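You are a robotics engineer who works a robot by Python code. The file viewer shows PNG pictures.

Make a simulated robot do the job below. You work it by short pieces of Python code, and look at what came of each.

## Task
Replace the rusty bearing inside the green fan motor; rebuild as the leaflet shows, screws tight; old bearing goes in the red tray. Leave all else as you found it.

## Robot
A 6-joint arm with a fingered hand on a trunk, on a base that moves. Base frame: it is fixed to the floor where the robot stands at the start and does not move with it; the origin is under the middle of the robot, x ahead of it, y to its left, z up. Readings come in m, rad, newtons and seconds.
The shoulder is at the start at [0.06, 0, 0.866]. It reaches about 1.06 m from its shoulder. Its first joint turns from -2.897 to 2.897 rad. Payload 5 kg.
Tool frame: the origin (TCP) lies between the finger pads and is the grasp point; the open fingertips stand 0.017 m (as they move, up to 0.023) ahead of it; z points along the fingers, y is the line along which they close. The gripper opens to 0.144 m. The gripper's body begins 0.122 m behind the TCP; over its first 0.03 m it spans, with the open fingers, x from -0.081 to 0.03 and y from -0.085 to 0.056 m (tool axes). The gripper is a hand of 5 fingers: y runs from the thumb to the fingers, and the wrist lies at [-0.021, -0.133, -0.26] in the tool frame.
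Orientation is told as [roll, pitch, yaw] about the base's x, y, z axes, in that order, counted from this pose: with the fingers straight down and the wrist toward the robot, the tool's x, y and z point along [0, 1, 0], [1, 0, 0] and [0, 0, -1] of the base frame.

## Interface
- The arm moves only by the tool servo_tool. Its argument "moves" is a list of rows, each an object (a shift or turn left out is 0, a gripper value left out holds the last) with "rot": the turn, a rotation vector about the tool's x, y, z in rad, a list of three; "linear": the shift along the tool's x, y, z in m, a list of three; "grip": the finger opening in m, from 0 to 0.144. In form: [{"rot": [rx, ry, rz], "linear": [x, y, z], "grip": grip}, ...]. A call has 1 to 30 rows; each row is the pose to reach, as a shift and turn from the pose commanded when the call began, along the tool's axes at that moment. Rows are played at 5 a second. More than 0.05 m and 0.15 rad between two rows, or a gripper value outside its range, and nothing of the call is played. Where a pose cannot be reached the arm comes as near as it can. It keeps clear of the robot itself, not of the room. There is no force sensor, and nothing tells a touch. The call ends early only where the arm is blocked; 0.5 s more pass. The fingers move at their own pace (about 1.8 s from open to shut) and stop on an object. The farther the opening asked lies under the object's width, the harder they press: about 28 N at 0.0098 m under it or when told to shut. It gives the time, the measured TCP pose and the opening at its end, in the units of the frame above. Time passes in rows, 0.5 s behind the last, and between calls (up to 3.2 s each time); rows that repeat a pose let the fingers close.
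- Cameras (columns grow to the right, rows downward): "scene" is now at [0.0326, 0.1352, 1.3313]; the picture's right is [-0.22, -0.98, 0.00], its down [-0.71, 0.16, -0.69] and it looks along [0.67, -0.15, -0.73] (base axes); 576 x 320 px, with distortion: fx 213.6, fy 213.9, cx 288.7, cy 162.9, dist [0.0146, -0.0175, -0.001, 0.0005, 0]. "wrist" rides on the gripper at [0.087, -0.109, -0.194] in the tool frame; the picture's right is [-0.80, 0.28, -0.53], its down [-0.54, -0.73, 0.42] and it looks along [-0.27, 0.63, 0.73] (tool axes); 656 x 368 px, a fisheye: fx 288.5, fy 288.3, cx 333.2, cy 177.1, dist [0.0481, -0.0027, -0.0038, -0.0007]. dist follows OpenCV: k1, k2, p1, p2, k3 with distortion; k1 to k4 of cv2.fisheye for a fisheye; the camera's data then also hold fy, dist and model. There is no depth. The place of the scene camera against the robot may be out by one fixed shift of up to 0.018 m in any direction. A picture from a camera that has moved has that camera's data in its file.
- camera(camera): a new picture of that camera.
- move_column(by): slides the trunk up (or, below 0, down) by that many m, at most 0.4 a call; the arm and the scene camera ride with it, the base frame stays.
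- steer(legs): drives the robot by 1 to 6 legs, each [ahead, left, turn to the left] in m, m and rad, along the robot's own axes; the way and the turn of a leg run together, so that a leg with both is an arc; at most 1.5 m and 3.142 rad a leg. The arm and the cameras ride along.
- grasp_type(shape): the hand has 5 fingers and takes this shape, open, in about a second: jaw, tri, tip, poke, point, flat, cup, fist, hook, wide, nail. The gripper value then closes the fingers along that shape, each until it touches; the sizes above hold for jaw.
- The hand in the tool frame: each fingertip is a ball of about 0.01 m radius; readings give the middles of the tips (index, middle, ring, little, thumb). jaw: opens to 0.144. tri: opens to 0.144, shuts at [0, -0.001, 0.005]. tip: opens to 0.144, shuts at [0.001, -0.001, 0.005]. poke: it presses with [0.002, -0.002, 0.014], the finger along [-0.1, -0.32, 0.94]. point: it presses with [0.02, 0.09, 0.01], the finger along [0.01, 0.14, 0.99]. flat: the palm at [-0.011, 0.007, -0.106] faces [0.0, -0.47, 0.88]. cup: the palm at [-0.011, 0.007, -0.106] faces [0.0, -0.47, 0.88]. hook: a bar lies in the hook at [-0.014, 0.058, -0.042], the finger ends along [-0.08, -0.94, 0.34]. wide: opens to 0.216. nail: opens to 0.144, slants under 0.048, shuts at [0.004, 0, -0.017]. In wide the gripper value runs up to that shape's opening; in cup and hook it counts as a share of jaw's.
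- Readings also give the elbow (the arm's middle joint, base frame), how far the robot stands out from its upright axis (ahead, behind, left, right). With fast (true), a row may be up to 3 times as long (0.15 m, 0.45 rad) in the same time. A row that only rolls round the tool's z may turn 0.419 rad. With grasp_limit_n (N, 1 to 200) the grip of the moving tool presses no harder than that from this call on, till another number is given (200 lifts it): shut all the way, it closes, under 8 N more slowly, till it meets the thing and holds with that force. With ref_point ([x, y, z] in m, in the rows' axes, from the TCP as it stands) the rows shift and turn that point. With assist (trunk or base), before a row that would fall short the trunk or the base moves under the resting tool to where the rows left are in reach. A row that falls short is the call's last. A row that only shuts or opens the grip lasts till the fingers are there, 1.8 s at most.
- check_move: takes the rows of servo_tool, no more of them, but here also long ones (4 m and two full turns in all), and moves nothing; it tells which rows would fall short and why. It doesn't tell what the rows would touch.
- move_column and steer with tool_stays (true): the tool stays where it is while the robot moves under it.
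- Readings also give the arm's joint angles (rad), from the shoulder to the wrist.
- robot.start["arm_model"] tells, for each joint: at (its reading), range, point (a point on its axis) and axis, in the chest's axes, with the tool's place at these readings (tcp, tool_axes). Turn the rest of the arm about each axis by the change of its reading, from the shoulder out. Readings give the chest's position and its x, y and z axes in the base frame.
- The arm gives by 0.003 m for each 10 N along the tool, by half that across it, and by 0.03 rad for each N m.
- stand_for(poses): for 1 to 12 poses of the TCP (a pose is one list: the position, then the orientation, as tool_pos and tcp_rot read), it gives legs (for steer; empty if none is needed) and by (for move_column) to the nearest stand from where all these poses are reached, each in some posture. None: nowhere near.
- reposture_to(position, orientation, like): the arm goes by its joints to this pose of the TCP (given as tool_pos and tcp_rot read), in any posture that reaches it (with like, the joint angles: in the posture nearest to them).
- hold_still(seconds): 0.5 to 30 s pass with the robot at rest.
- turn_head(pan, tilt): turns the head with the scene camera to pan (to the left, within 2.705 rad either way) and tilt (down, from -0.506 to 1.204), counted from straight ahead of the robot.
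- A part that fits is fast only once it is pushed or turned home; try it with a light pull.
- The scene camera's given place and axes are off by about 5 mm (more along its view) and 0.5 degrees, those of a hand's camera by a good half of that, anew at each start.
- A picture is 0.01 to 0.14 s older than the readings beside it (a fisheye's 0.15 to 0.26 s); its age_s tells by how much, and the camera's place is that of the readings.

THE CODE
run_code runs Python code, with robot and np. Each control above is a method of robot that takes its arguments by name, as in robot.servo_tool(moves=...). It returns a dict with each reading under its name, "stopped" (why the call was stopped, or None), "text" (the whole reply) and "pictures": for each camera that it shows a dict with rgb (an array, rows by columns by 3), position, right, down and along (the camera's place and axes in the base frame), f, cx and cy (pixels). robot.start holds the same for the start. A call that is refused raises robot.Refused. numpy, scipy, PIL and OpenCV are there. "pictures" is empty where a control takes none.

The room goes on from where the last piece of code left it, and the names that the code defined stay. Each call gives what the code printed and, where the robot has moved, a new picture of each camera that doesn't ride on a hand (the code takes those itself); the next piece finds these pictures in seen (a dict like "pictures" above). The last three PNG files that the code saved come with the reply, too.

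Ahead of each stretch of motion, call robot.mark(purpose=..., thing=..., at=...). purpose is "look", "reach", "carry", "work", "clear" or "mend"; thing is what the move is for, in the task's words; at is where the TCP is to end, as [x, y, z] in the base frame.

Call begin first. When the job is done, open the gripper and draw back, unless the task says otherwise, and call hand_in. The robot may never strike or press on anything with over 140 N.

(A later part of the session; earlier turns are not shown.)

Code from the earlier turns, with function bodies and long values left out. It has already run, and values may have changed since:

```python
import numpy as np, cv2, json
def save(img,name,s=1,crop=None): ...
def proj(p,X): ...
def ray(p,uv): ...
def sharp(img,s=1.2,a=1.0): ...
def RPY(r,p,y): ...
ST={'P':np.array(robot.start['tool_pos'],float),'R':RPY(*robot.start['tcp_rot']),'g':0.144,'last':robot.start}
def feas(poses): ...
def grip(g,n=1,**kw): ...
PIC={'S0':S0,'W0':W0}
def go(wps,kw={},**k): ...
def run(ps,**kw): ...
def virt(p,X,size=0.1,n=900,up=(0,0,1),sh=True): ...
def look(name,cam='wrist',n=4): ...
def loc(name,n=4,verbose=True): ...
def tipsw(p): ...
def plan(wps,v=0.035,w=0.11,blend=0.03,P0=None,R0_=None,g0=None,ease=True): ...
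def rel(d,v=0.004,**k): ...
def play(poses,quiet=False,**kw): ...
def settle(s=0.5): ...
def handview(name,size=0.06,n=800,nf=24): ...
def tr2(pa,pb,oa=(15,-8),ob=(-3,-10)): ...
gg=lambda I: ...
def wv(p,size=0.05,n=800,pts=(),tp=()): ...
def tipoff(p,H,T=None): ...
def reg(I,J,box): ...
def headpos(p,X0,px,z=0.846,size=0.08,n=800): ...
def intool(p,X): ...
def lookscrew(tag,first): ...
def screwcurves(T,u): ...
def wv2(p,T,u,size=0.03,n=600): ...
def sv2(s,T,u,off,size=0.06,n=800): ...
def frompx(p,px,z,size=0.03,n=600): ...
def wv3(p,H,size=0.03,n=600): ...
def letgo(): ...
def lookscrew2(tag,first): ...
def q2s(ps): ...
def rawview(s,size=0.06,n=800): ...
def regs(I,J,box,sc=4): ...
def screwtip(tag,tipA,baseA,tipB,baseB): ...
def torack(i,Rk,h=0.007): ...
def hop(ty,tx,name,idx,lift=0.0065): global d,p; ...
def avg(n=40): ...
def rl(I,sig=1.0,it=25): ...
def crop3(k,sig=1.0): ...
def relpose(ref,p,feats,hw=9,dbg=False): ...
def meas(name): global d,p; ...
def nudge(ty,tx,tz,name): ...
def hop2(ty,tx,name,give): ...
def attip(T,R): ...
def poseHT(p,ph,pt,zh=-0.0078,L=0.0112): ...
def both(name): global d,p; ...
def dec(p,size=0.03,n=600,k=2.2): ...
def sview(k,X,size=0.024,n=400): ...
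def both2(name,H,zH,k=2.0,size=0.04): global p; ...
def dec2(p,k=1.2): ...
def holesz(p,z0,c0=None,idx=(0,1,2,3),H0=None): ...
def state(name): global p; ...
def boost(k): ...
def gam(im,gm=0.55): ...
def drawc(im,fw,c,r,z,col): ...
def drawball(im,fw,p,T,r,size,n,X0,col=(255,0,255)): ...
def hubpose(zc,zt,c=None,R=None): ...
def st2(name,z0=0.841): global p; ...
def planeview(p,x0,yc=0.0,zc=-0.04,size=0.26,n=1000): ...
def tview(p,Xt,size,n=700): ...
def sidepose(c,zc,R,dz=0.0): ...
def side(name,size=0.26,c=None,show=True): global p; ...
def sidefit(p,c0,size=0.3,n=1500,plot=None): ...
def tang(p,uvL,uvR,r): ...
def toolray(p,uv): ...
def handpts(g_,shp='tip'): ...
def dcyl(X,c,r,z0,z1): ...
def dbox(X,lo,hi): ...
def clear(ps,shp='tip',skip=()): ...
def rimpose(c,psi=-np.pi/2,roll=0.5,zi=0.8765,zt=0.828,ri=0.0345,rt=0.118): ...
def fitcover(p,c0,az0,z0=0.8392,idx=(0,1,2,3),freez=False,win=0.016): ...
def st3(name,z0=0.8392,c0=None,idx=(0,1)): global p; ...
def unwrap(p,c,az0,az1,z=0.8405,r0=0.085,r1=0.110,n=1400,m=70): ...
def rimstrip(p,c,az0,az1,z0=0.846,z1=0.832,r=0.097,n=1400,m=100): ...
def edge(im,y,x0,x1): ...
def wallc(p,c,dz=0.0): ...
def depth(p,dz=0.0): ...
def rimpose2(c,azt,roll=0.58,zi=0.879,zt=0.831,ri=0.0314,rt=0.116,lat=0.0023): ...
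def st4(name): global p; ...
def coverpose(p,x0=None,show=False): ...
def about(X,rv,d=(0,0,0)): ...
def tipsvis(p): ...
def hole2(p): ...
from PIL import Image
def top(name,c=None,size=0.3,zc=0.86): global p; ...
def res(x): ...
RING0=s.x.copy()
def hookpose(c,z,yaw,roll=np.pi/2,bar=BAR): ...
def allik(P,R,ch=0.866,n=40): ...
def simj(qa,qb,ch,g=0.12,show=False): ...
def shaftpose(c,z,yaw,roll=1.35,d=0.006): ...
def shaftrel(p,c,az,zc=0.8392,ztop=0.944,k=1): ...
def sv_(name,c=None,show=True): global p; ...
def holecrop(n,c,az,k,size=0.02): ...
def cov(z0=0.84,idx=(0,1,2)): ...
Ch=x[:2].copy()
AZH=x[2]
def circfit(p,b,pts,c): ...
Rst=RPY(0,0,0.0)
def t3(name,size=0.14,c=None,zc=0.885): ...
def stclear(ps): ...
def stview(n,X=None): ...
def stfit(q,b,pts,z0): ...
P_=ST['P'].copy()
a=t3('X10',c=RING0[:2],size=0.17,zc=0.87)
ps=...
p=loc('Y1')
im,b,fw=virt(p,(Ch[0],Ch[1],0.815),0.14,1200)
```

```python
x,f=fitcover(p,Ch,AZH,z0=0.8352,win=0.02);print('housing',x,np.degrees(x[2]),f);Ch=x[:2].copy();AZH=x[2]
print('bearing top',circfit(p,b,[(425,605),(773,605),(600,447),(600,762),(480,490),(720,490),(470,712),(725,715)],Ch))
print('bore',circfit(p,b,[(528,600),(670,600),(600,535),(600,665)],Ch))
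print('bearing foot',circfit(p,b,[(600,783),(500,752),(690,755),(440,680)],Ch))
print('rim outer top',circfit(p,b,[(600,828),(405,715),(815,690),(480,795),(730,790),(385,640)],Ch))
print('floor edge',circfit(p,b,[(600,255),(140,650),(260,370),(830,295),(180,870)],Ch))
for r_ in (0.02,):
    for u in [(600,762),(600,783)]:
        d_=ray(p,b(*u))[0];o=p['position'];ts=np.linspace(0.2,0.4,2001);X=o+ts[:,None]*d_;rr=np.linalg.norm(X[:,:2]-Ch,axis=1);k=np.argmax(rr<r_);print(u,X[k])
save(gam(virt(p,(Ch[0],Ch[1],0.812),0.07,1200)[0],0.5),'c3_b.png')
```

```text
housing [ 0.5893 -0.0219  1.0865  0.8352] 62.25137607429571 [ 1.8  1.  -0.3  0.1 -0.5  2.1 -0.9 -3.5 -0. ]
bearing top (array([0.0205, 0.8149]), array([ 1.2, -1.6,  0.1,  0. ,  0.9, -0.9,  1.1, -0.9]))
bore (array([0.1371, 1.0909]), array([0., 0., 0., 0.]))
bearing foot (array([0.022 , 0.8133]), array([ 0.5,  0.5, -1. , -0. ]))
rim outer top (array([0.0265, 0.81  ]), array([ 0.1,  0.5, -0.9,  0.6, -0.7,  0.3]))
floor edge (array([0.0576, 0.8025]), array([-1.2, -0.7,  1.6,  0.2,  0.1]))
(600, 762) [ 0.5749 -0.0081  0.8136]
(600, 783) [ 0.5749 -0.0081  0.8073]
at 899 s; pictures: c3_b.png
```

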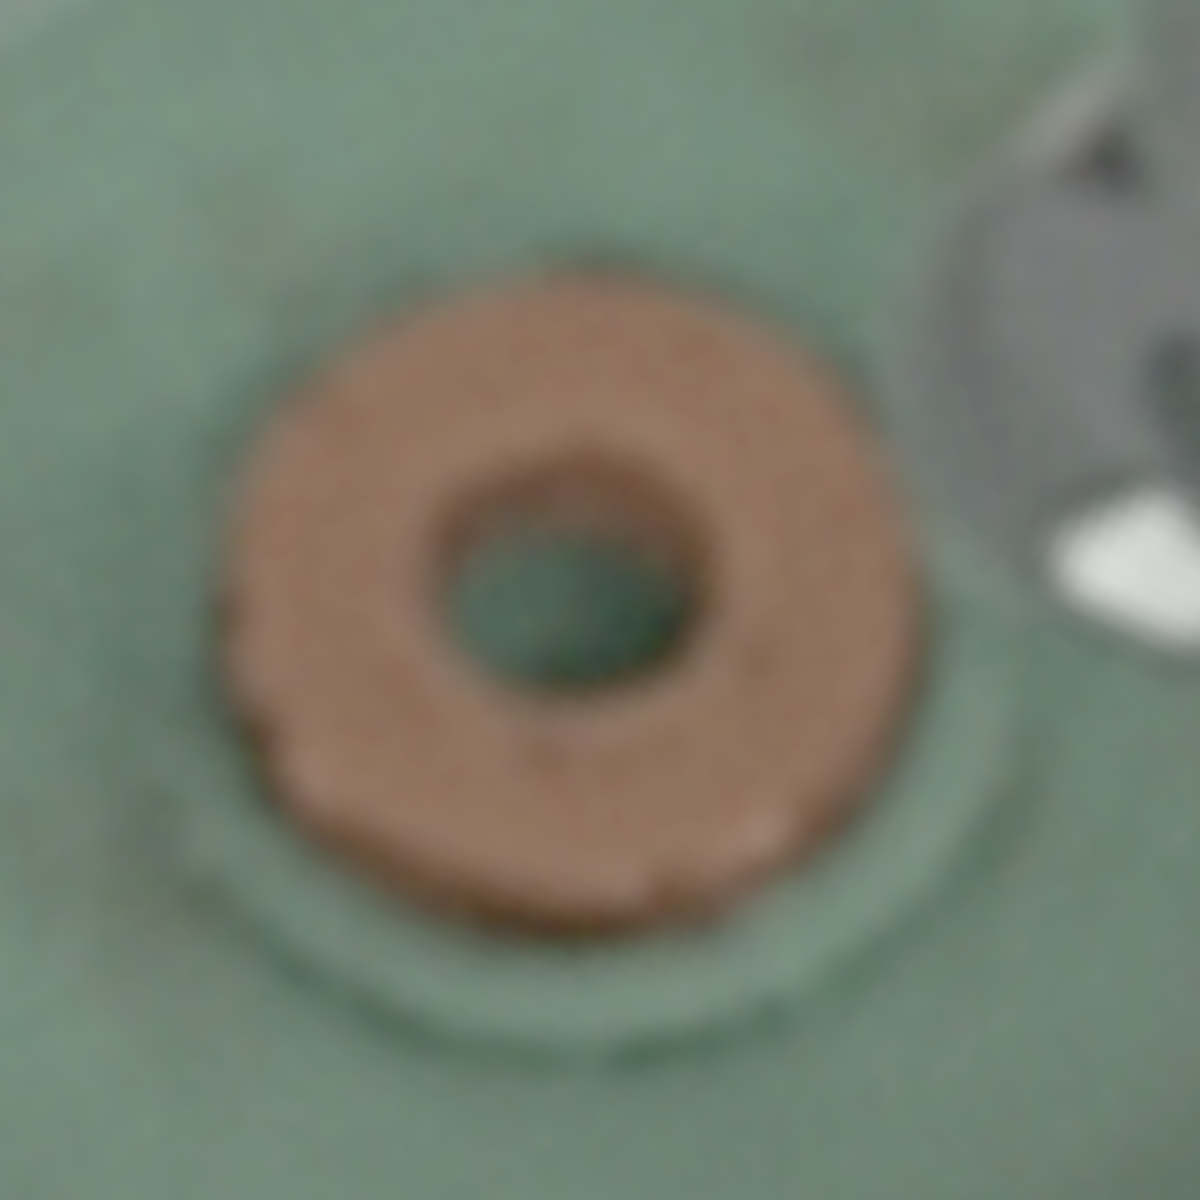

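```python
x,f=fitcover(p,np.array([0.5902,-0.0209]),np.radians(63.2),z0=0.8352,idx=(0,1,2),win=0.02);print('housing',x,np.degrees(x[2]),f);Ch=x[:2].copy();AZH=x[2]
def toolplane(q,x0,c=(0,-0.03),size=0.16,n=1200):
    P0,R0=q['pose'];u=(np.arange(n)-(n-1)/2)/n*size;U,V=np.meshgrid(u,u)
    T=np.stack([np.full_like(U,x0),c[0]+U,c[1]+V],-1);X=P0+T@R0.T
    uv=proj(q,X.reshape(-1,3)).reshape(n,n,2).astype(np.float32);im=np.ascontiguousarray(gam(cv2.remap(sharp(q['rgb']),uv[...,0],uv[...,1],cv2.INTER_CUBIC),0.6))
    for k in np.arange(-0.08,0.081,0.01):
        i=int((k-c[0])/size*n+n/2);cv2.line(im,(i,0),(i,n),(255,255,0) if abs(k)>1e-6 else (255,0,0),1);cv2.putText(im,'%d'%round(k*1000),(i+2,14),0,0.45,(255,0,0),1)
        j=int((k-0.03-c[1])/size*n+n/2);cv2.line(im,(0,j),(n,j),(255,255,0),1);cv2.putText(im,'%d'%round((k-0.03)*1000),(2,j-2),0,0.45,(255,0,0),1)
    return im
save(toolplane(PIC['V7'],0.012),'c3_a.png');print(np.round(PIC['V7']['tips'][[0,4]]*1000,1))
```

```text
housing [ 0.5903 -0.0208  1.1024  0.8352] 63.16109824950836 [ 0.   0.3  0.1 -0.1 -0.3 -0.1  0. ]
[[  3.   29.3 -17.5]
 [  2.  -33.3 -14.5]]
at 899 s; pictures: c3_a.png
```

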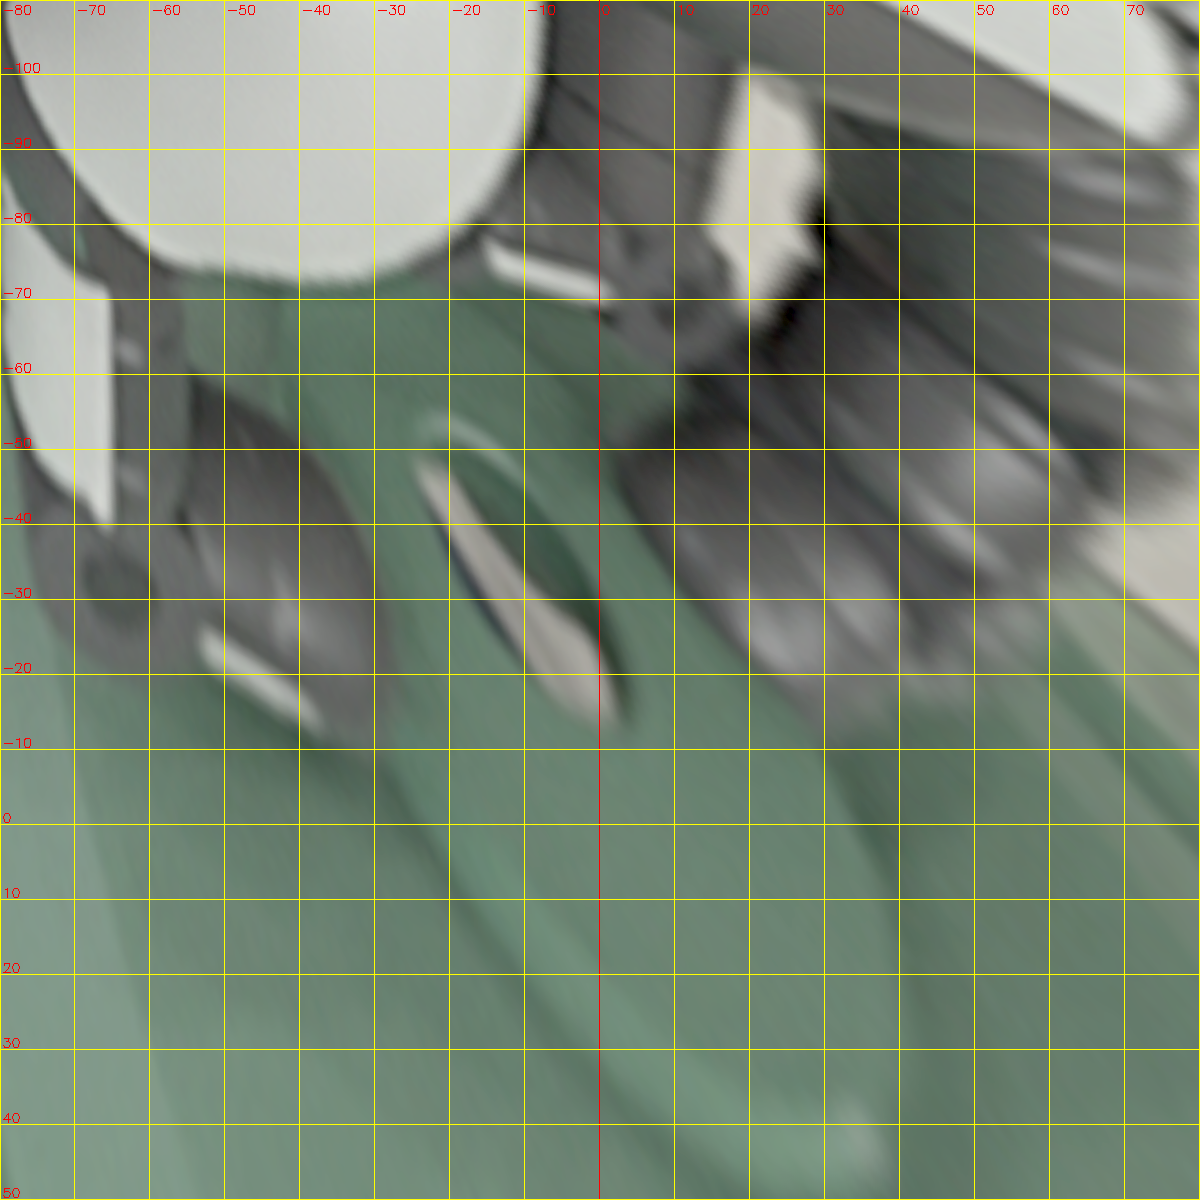

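```python
out=[]
for n,q in PIC.items():
    if 'tips' not in q or q['f']>250: continue
    T=q['tips']
    if T[0,2]<-0.012:
        P_,R_=q.get('pose',(q['tcp'],q['Rt']));v=R_.T@(q['position']-P_);out.append((n,np.round(v,2).tolist(),round(np.linalg.norm(v),2),np.round(T[[0,4],1]*1000).tolist()))
for o in out: print(o)
```

```text
('S96', [0.23, -0.39, -0.49], np.float64(0.67), [10.0, -13.0])
('S97', [0.27, -0.13, -0.03], np.float64(0.3), [10.0, -13.0])
('S98', [0.14, -0.29, -0.04], np.float64(0.33), [10.0, -13.0])
('sA3', [0.14, -0.3, -0.03], np.float64(0.33), [10.0, -13.0])
('sR4', [0.72, -0.21, -0.63], np.float64(0.98), [10.0, -12.0])
('sR5', [0.72, -0.23, -0.59], np.float64(0.96), [10.0, -12.0])
('sR6', [0.76, -0.16, -0.64], np.float64(1.0), [10.0, -12.0])
('sL1', [-0.03, -0.25, -0.02], np.float64(0.25), [10.0, -12.0])
('sL2', [0.24, -0.06, -0.05], np.float64(0.25), [10.0, -12.0])
('sC5', [0.48, -0.39, -0.45], np.float64(0.77), [9.0, -13.0])
('sCB', [0.24, -0.06, -0.05], np.float64(0.25), [8.0, -12.0])
('sCA', [-0.02, -0.25, -0.02], np.float64(0.25), [8.0, -12.0])
('sCB2', [0.24, -0.06, -0.05], np.float64(0.25), [8.0, -12.0])
('sBA', [-0.02, -0.25, -0.02], np.float64(0.25), [9.0, -14.0])
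('sBB', [0.24, -0.06, -0.05], np.float64(0.25), [9.0, -14.0])
('sB2A', [-0.02, -0.25, -0.02], np.float64(0.25), [9.0, -13.0])
('sB2B', [0.24, -0.06, -0.05], np.float64(0.25), [9.0, -13.0])
('sR40', [0.68, -0.07, -0.63], np.float64(0.93), [3.0, -16.0])
at 899 s; pictures: none, as the robot has not moved
```

```python
q=PIC['sB2B']
if 'pose' not in q: q['pose']=(q['tcp'],q['Rt'])
im=toolplane(q,0.008,c=(0,-0.06),size=0.18,n=1260)
for t in q['tips'][[0,4]]: cv2.circle(im,(int(t[1]/0.18*1260+630),int((t[2]+0.06)/0.18*1260+630)),4,(255,0,255),-1)
save(im,'c3_a.png')
```

```text
at 899 s; pictures: c3_a.png
```

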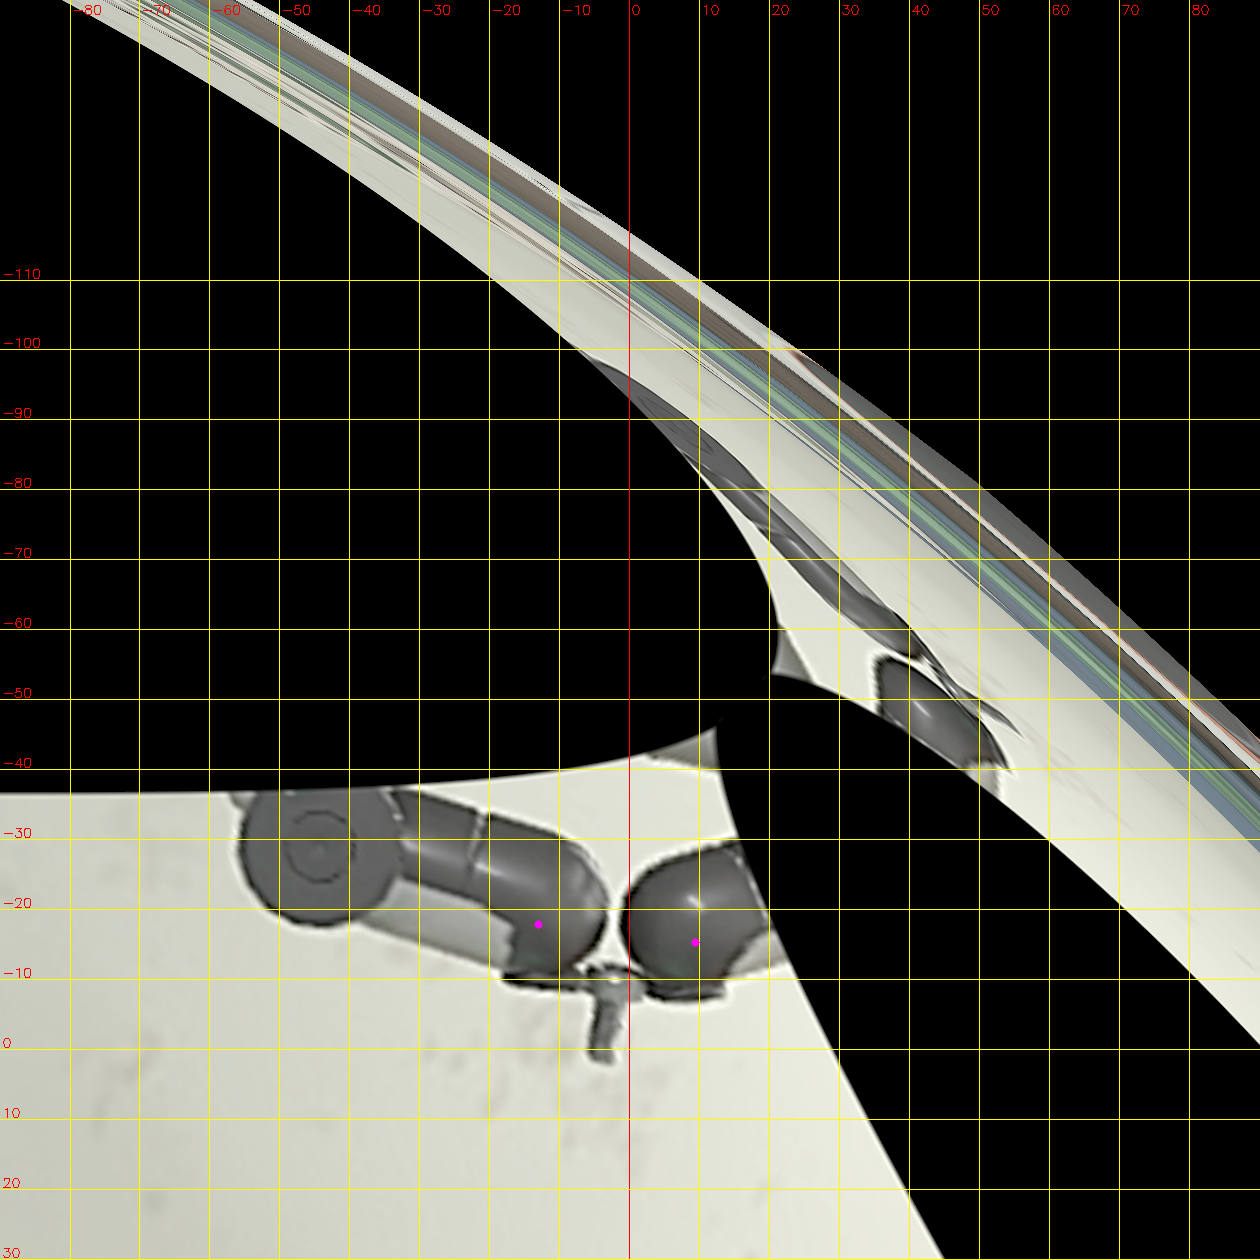

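```python
ims=[]
for n in ('S97','sL2'):
    q=PIC[n]
    if 'pose' not in q: q['pose']=(q['tcp'],q['Rt'])
    print(n,q['rgb'].shape,q['f'])
    im=toolplane(q,0.008,c=(0,-0.06),size=0.18,n=900)
    for t in q['tips'][[0,4]]: cv2.circle(im,(int(t[1]/0.18*900+450),int((t[2]+0.06)/0.18*900+450)),4,(255,0,255),-1)
    ims.append(im)
save(np.hstack(ims),'c3_a.png');save(np.vstack([PIC['S97']['rgb'],PIC['sL2']['rgb']]),'c3_b.png',2)
```

```text
S97 (320, 576, 3) 213.6
sL2 (320, 576, 3) 213.6
at 899 s; pictures: c3_a.png, c3_b.png
```

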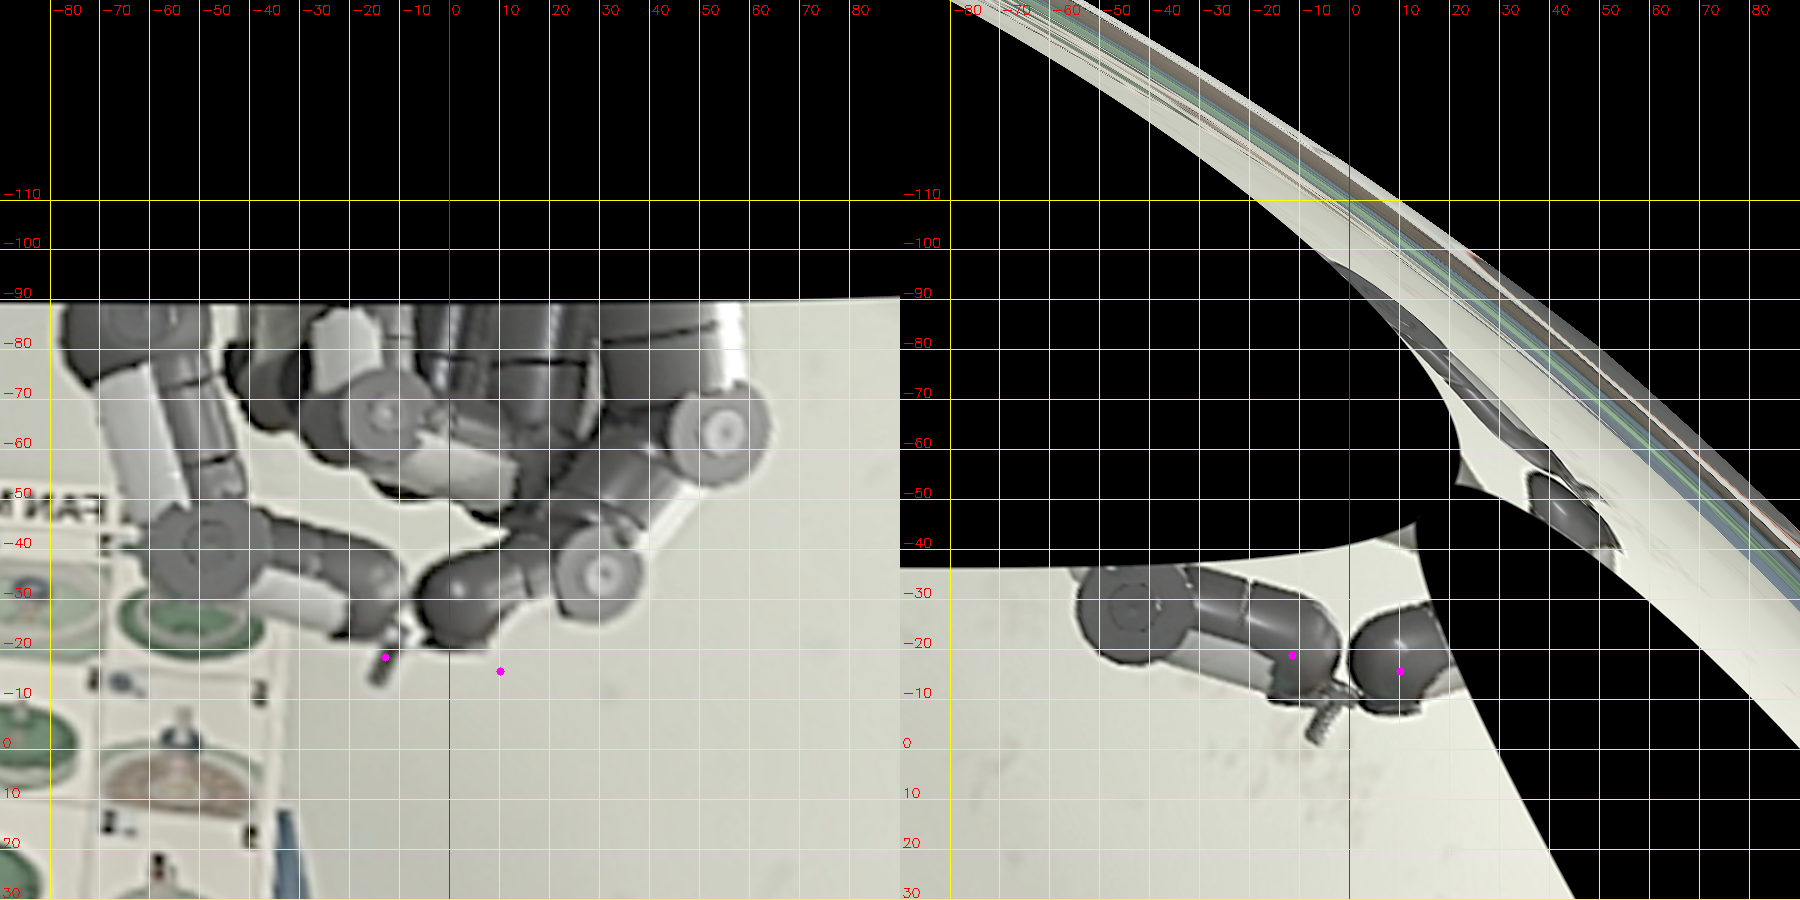

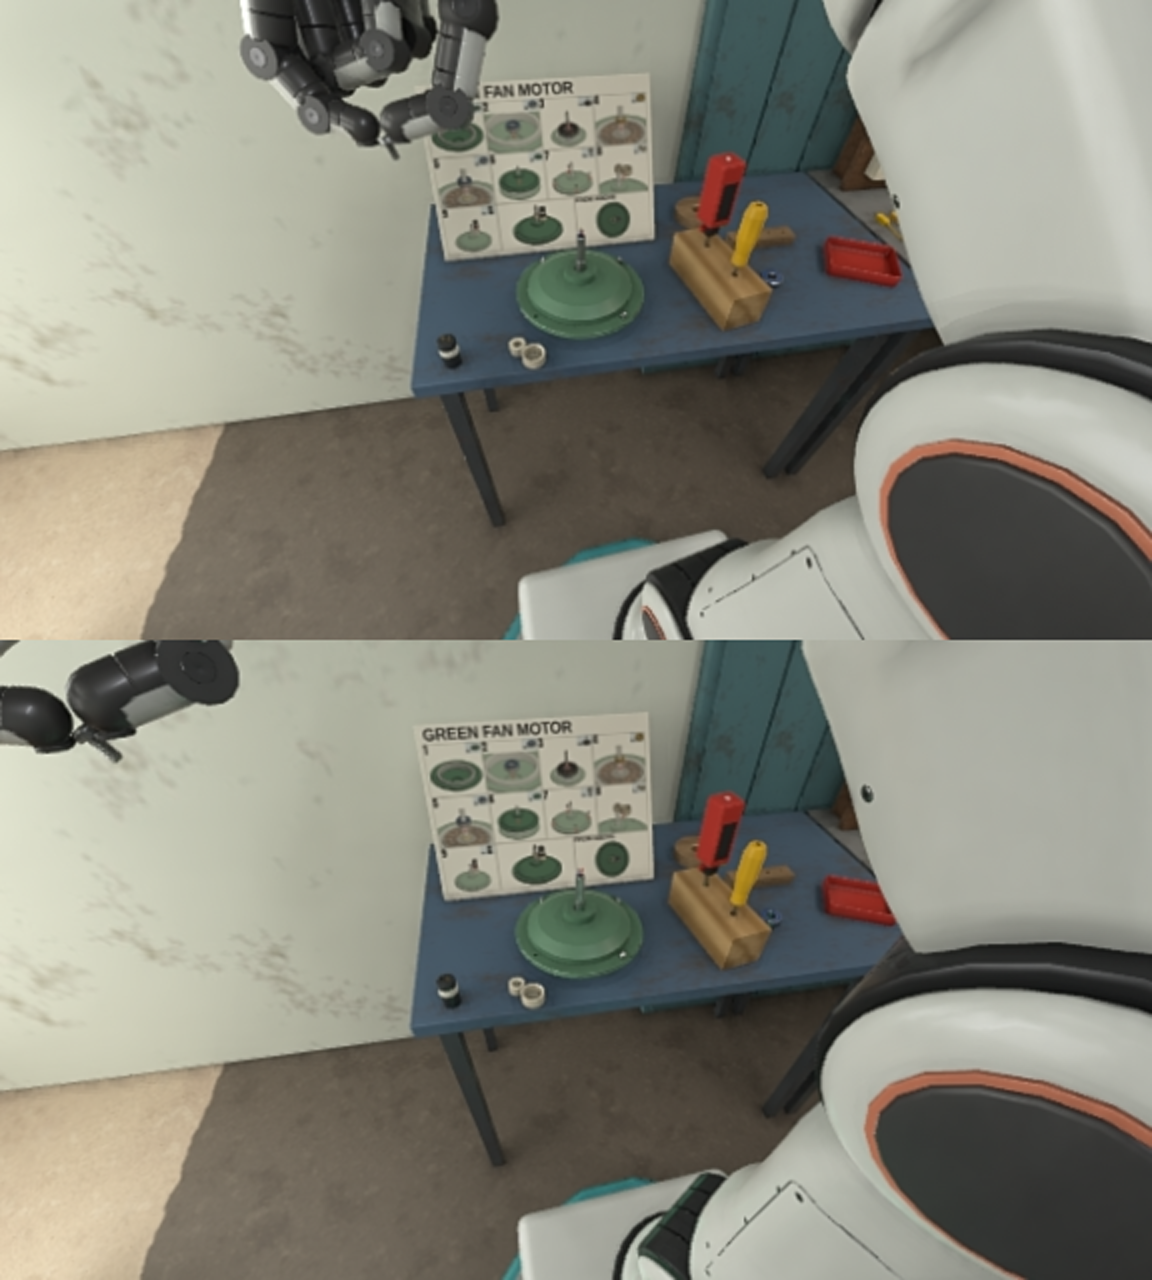

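```python
Rb=RPY(0,-0.015,0)
Pb=np.r_[Ch,0.8295]-Rb@np.array([0,-0.0007,0])-np.array([0.001,0.0004,0])
robot.mark(purpose='reach',thing='rusty bearing',at=list(Pb))
ps=plan([(Pb+[0,0,0.035],Rb,0.036,0.018),(Pb+[0,0,0.004],Rb,0.029,0.012)]);print(feas(ps));run(ps)
a=t3('Y2',size=0.1,zc=0.82);print(np.round(intool(p,np.r_[Ch,0.815])*1000,1),ST['last']['joint angles']);save(a,'c3_a.png')
```

```text
(np.float64(7.386364177230157e-06), np.float64(0.008173983003132728), np.float64(0.37873962110074966), array([ 0.1119,  0.2185,  0.    ,  2.2714,  1.6402,  0.0796, -1.7688]))
t 900.7 pos [0.5893, -0.0228, 0.8332] rot [-0.003, -0.009, -0.004] w 0.0288 | err mm [-0.7 -1.6 -0.3] mrad [-3.  6. -4.] stopped None
Y2 give [ 0.1 -0.9  0.2] rot [-4.5  7.7 -3. ] tips [[614.5, -10.8, 828.7], [563.6, -22.0, 828.5]] w 0.0281 tool [[11.3, 24.4, 5.1], [0.0, -26.5, 5.0]]
    t 901.2 [[11.3, 24.4, 5.1], [-12.2, 24.1, 4.9], [0.0, -26.5, 5.0]]
[ 1.3  0.1 18.7] [0.106, 0.209, 0.0, 2.269, 1.396, 0.072, -1.518]
at 901 s; pictures: scene, c3_a.png
```

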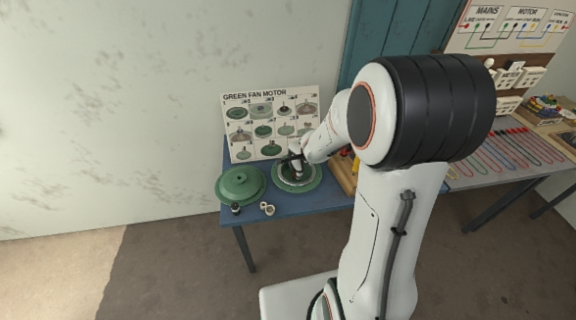

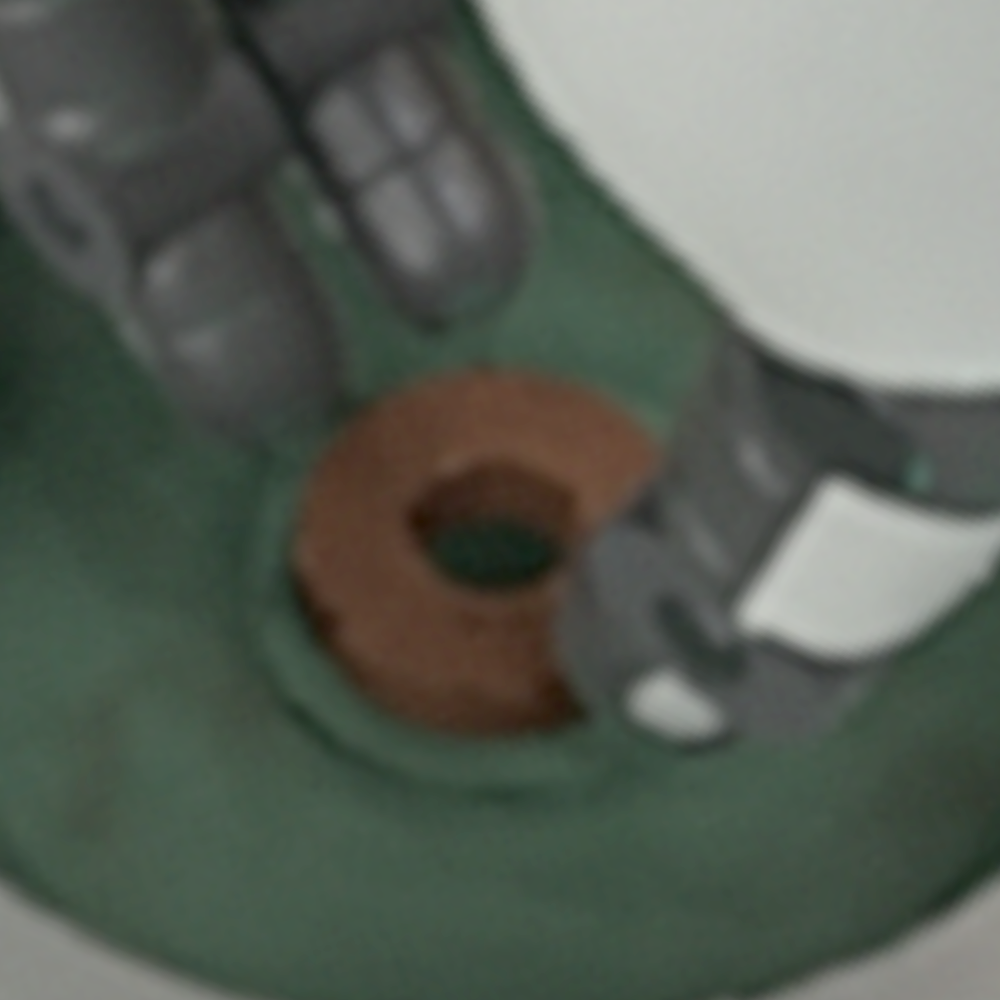

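```python
Pb2=ST['P']+np.array([0.0012,0.0018,-0.0075])
go([(Pb2,Rb,0.029)],v=0.004)
a=t3('Y3',size=0.1,zc=0.82);print(np.round(intool(p,np.r_[Ch,0.815])*1000,1),np.round(tipsw(p)[[0,1,4],2],4),ST['last']['joint angles']);save(a,'c3_a.png')
```

```text
t 902.5 pos [0.59, -0.0219, 0.8269] rot [-0.003, -0.009, -0.004] w 0.0316 | err mm [-1.2 -2.5  0.9] mrad [-3.  6. -4.] stopped None
Y3 give [-0.4 -0.6 -0. ] rot [-3.8  7.5 -2.8] tips [[615.2, -8.8, 821.0], [563.4, -20.4, 822.3]] w 0.031 tool [[11.3, 24.4, 5.1], [-0.4, -27.4, 3.5]]
    t 903.0 [[11.3, 24.4, 5.1], [-12.2, 24.1, 4.9], [-0.4, -27.4, 3.5]]
[-0.7 -0.6 11. ] [0.821  0.8213 0.8223] [0.103, 0.23, 0.0, 2.271, 1.761, 0.07, -1.878]
at 903 s; pictures: scene, c3_a.png
```

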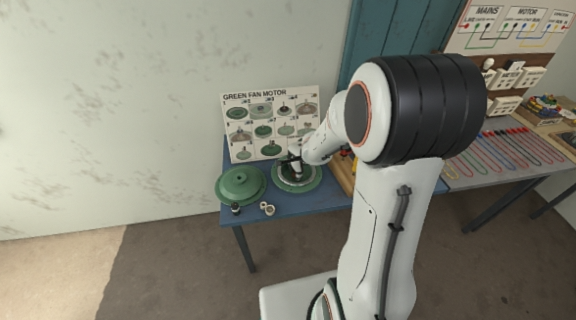

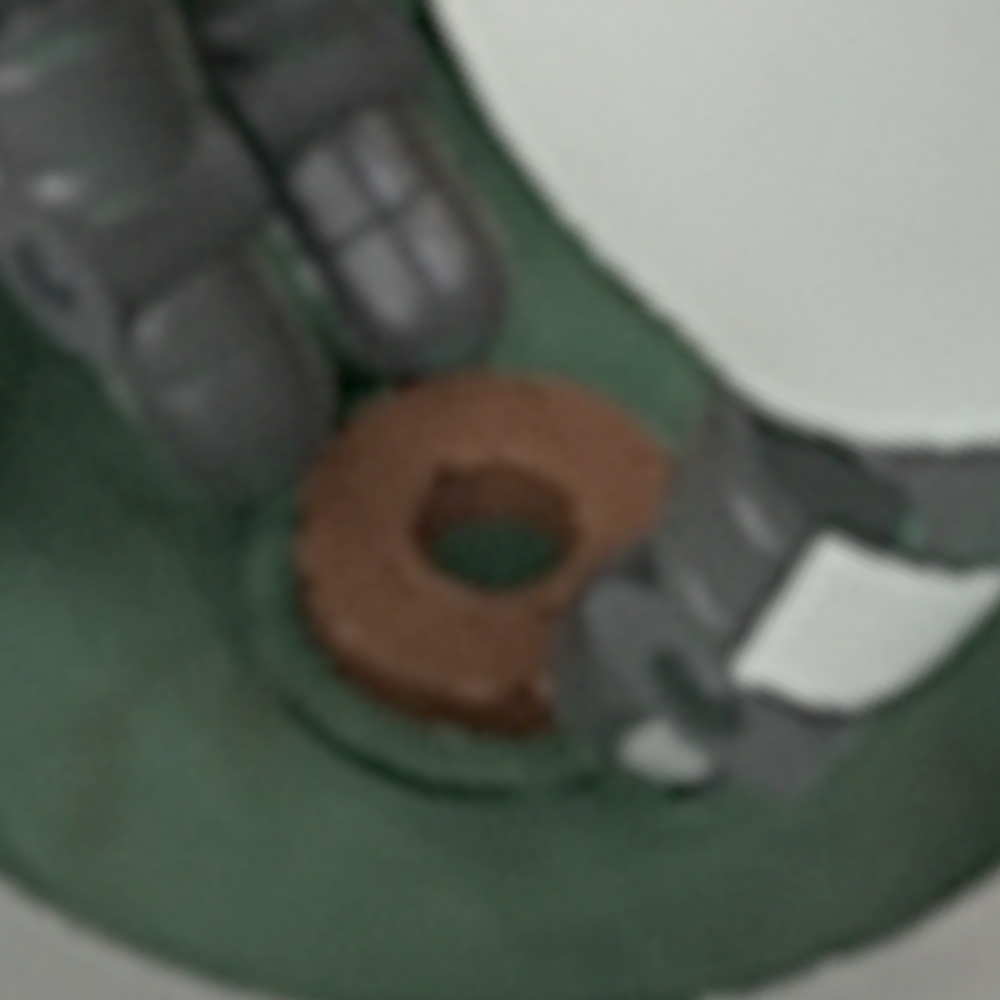

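```python
robot.mark(purpose='work',thing='rusty bearing',at=list(Pb2+[0,0,0.015]))
grip(0.0,1,grasp_limit_n=20)
a=t3('Y4',size=0.1,zc=0.82);print(np.round(intool(p,np.r_[Ch,0.815])*1000,1),np.round(tipsw(p)[[0,1,4],2],4));save(a,'c3_a.png')
```

```text
t 903.7 pos [0.5919, -0.0202, 0.826] rot [-0.001, -0.01, -0.004] w 0.0275 | err mm [ 0.7 -0.8 -0. ] mrad [-1.  5. -4.] stopped None
Y4 give [ 0.2 -0.8  0.6] rot [-3.8  5.4 -2.7] tips [[611.6, -7.9, 822.1], [565.5, -19.4, 822.9]] w 0.026 tool [[12.3, 20.2, 4.7], [0.7, -25.9, 3.5]]
    t 904.2 [[12.3, 20.2, 4.7], [-12.4, 21.7, 5.4], [0.7, -25.9, 3.5]]
[-0.6 -1.2 11.6] [0.8221 0.8215 0.8229]
at 904 s; pictures: scene, c3_a.png
```

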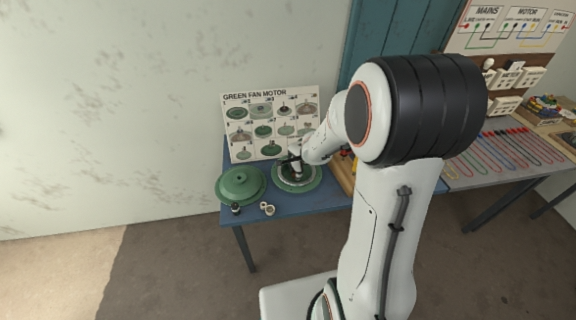

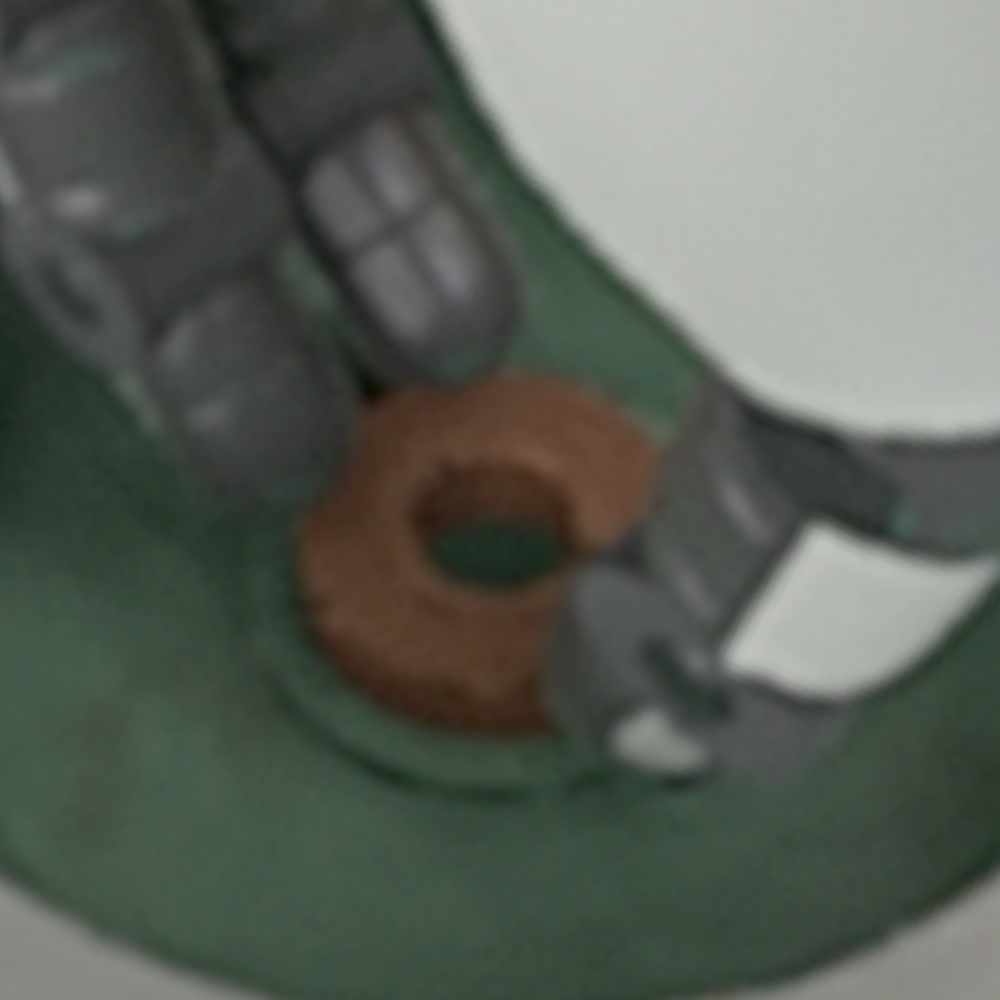

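```python
rel([0,0,0.006],v=0.002)
a=t3('Y5',size=0.1,zc=0.82);print(np.round(intool(p,np.r_[Ch,0.815])*1000,1),np.round(tipsw(p)[[0,1,4],2],4));save(a,'c3_a.png')
```

```text
t 905.6 pos [0.5916, -0.0211, 0.8334] rot [-0.003, -0.016, -0.003] w 0.0212 | err mm [ 0.4 -1.7  1.4] mrad [-3. -1. -3.] stopped None
Y5 give [ 1.7 -0.9  0.8] rot [-4.5 -5.  -2.2] tips [[605.0, -9.3, 829.6], [585.4, -18.9, 834.1]] w 0.0204 tool [[11.0, 12.0, 3.4], [1.4, -7.5, -1.4]]
    t 906.3 [[11.0, 12.0, 3.4], [-13.3, 17.3, 4.4], [1.4, -7.5, -1.4]]
[-0.4 -3.  17.8] [0.8296 0.8288 0.8341]
at 908 s; pictures: scene, c3_a.png
```

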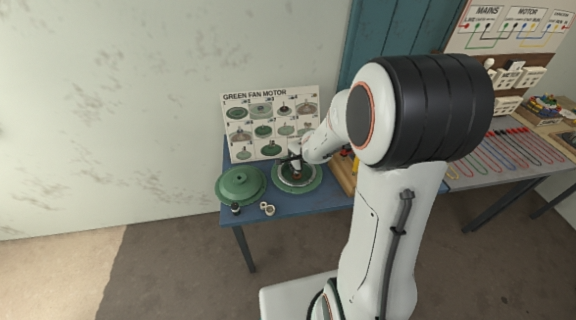

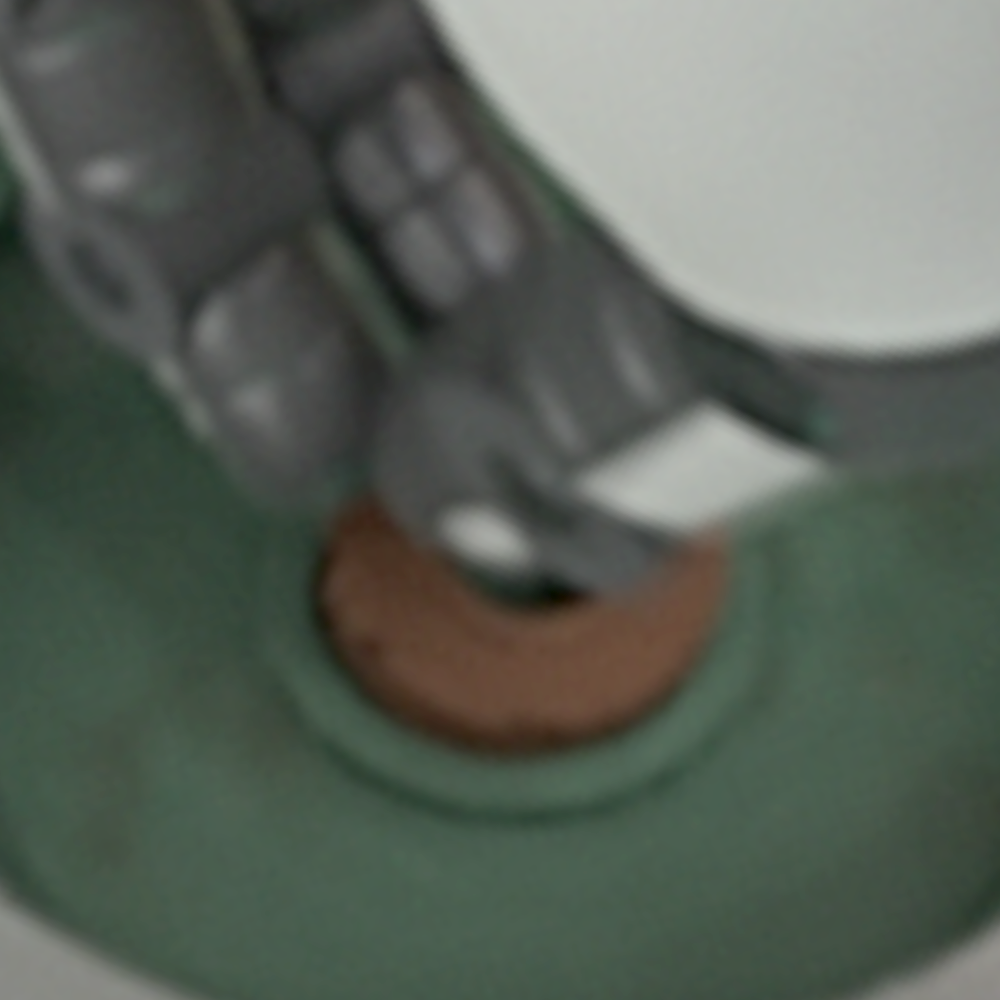

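```python
for n in ('Y4','Y5'):
    x,f=fitcover(PIC[n],Ch,AZH,z0=0.8352,idx=(0,1),win=0.02);print(n,x,np.degrees(x[2]),f)
save(np.hstack([gam(virt(PIC[n],(Ch[0],Ch[1],0.812),0.08,900)[0],0.45) for n in ('Y4','Y5')]),'c3_a.png')
r=robot.camera(camera='scene');save(gam(r['pictures']['scene']['rgb'],0.6),'c3_s.png',16,(270,150,330,200))
```

```text
Y4 [ 0.5904 -0.0206  1.1027  0.8352] 63.1775910970034 [-0.1  0.2  0.  -0.1  0. ]
Y5 [ 0.5876 -0.0205  1.0999  0.8352] 63.019934496132684 [-0.1  0.1  0.  -0.1  0. ]
at 910 s; pictures: c3_a.png, c3_s.png
```

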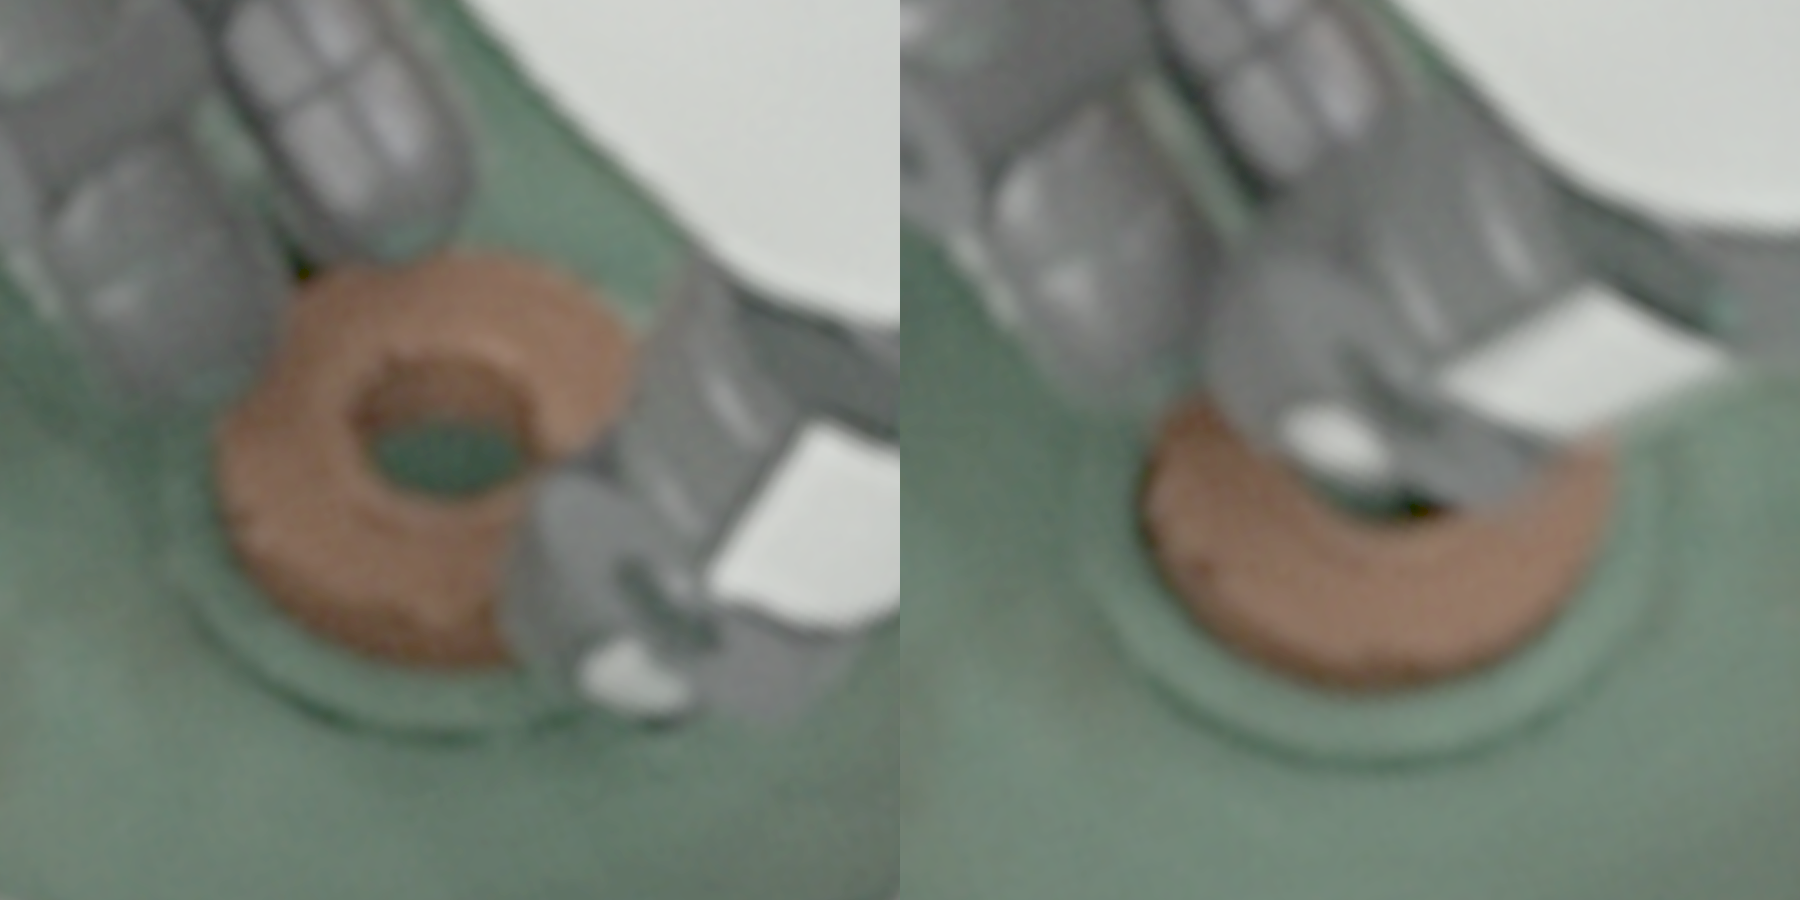

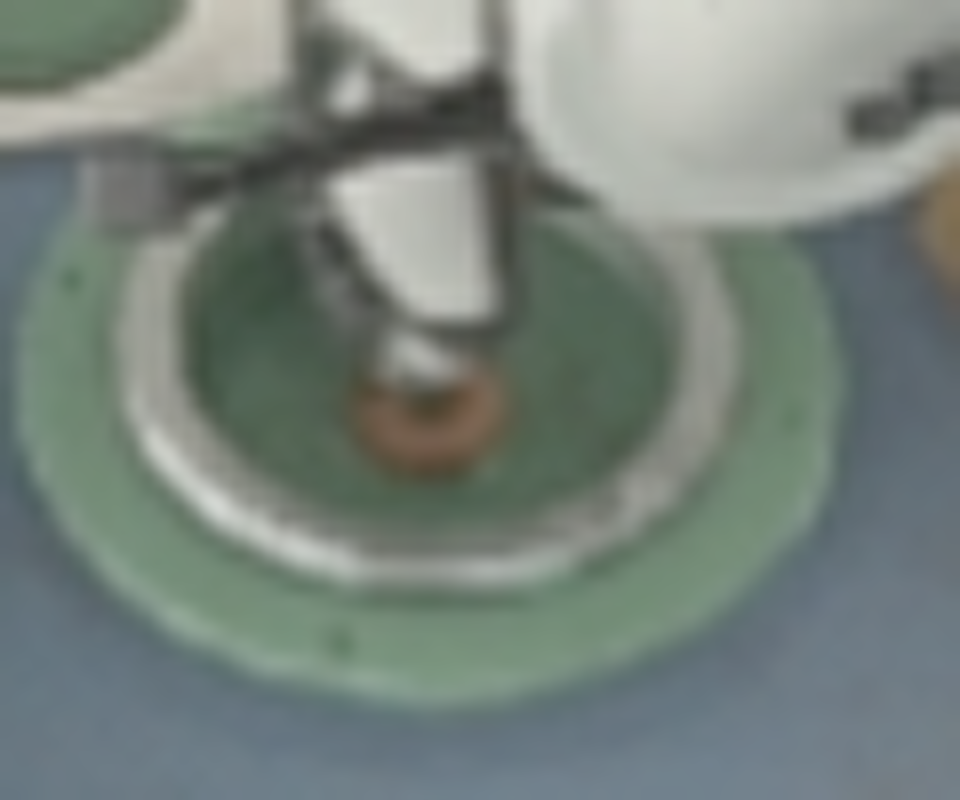

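```python
import inspect
Ch=np.array([0.5876,-0.0205]);Cc_=Ch.copy()
p=loc('X0',verbose=False)
im,b,fw=virt(p,(Ch[0],Ch[1],0.815),0.12,1000)
save(gam(im,0.6),'a.png')
save(p['rgb'],'b.png')
s=look('X0s','scene')
im2,b,fw=virt(s,(Ch[0],Ch[1],0.83),0.5,900);save(im2,'c.png')
```

```text
at 916 s; pictures: a.png, b.png, c.png
```

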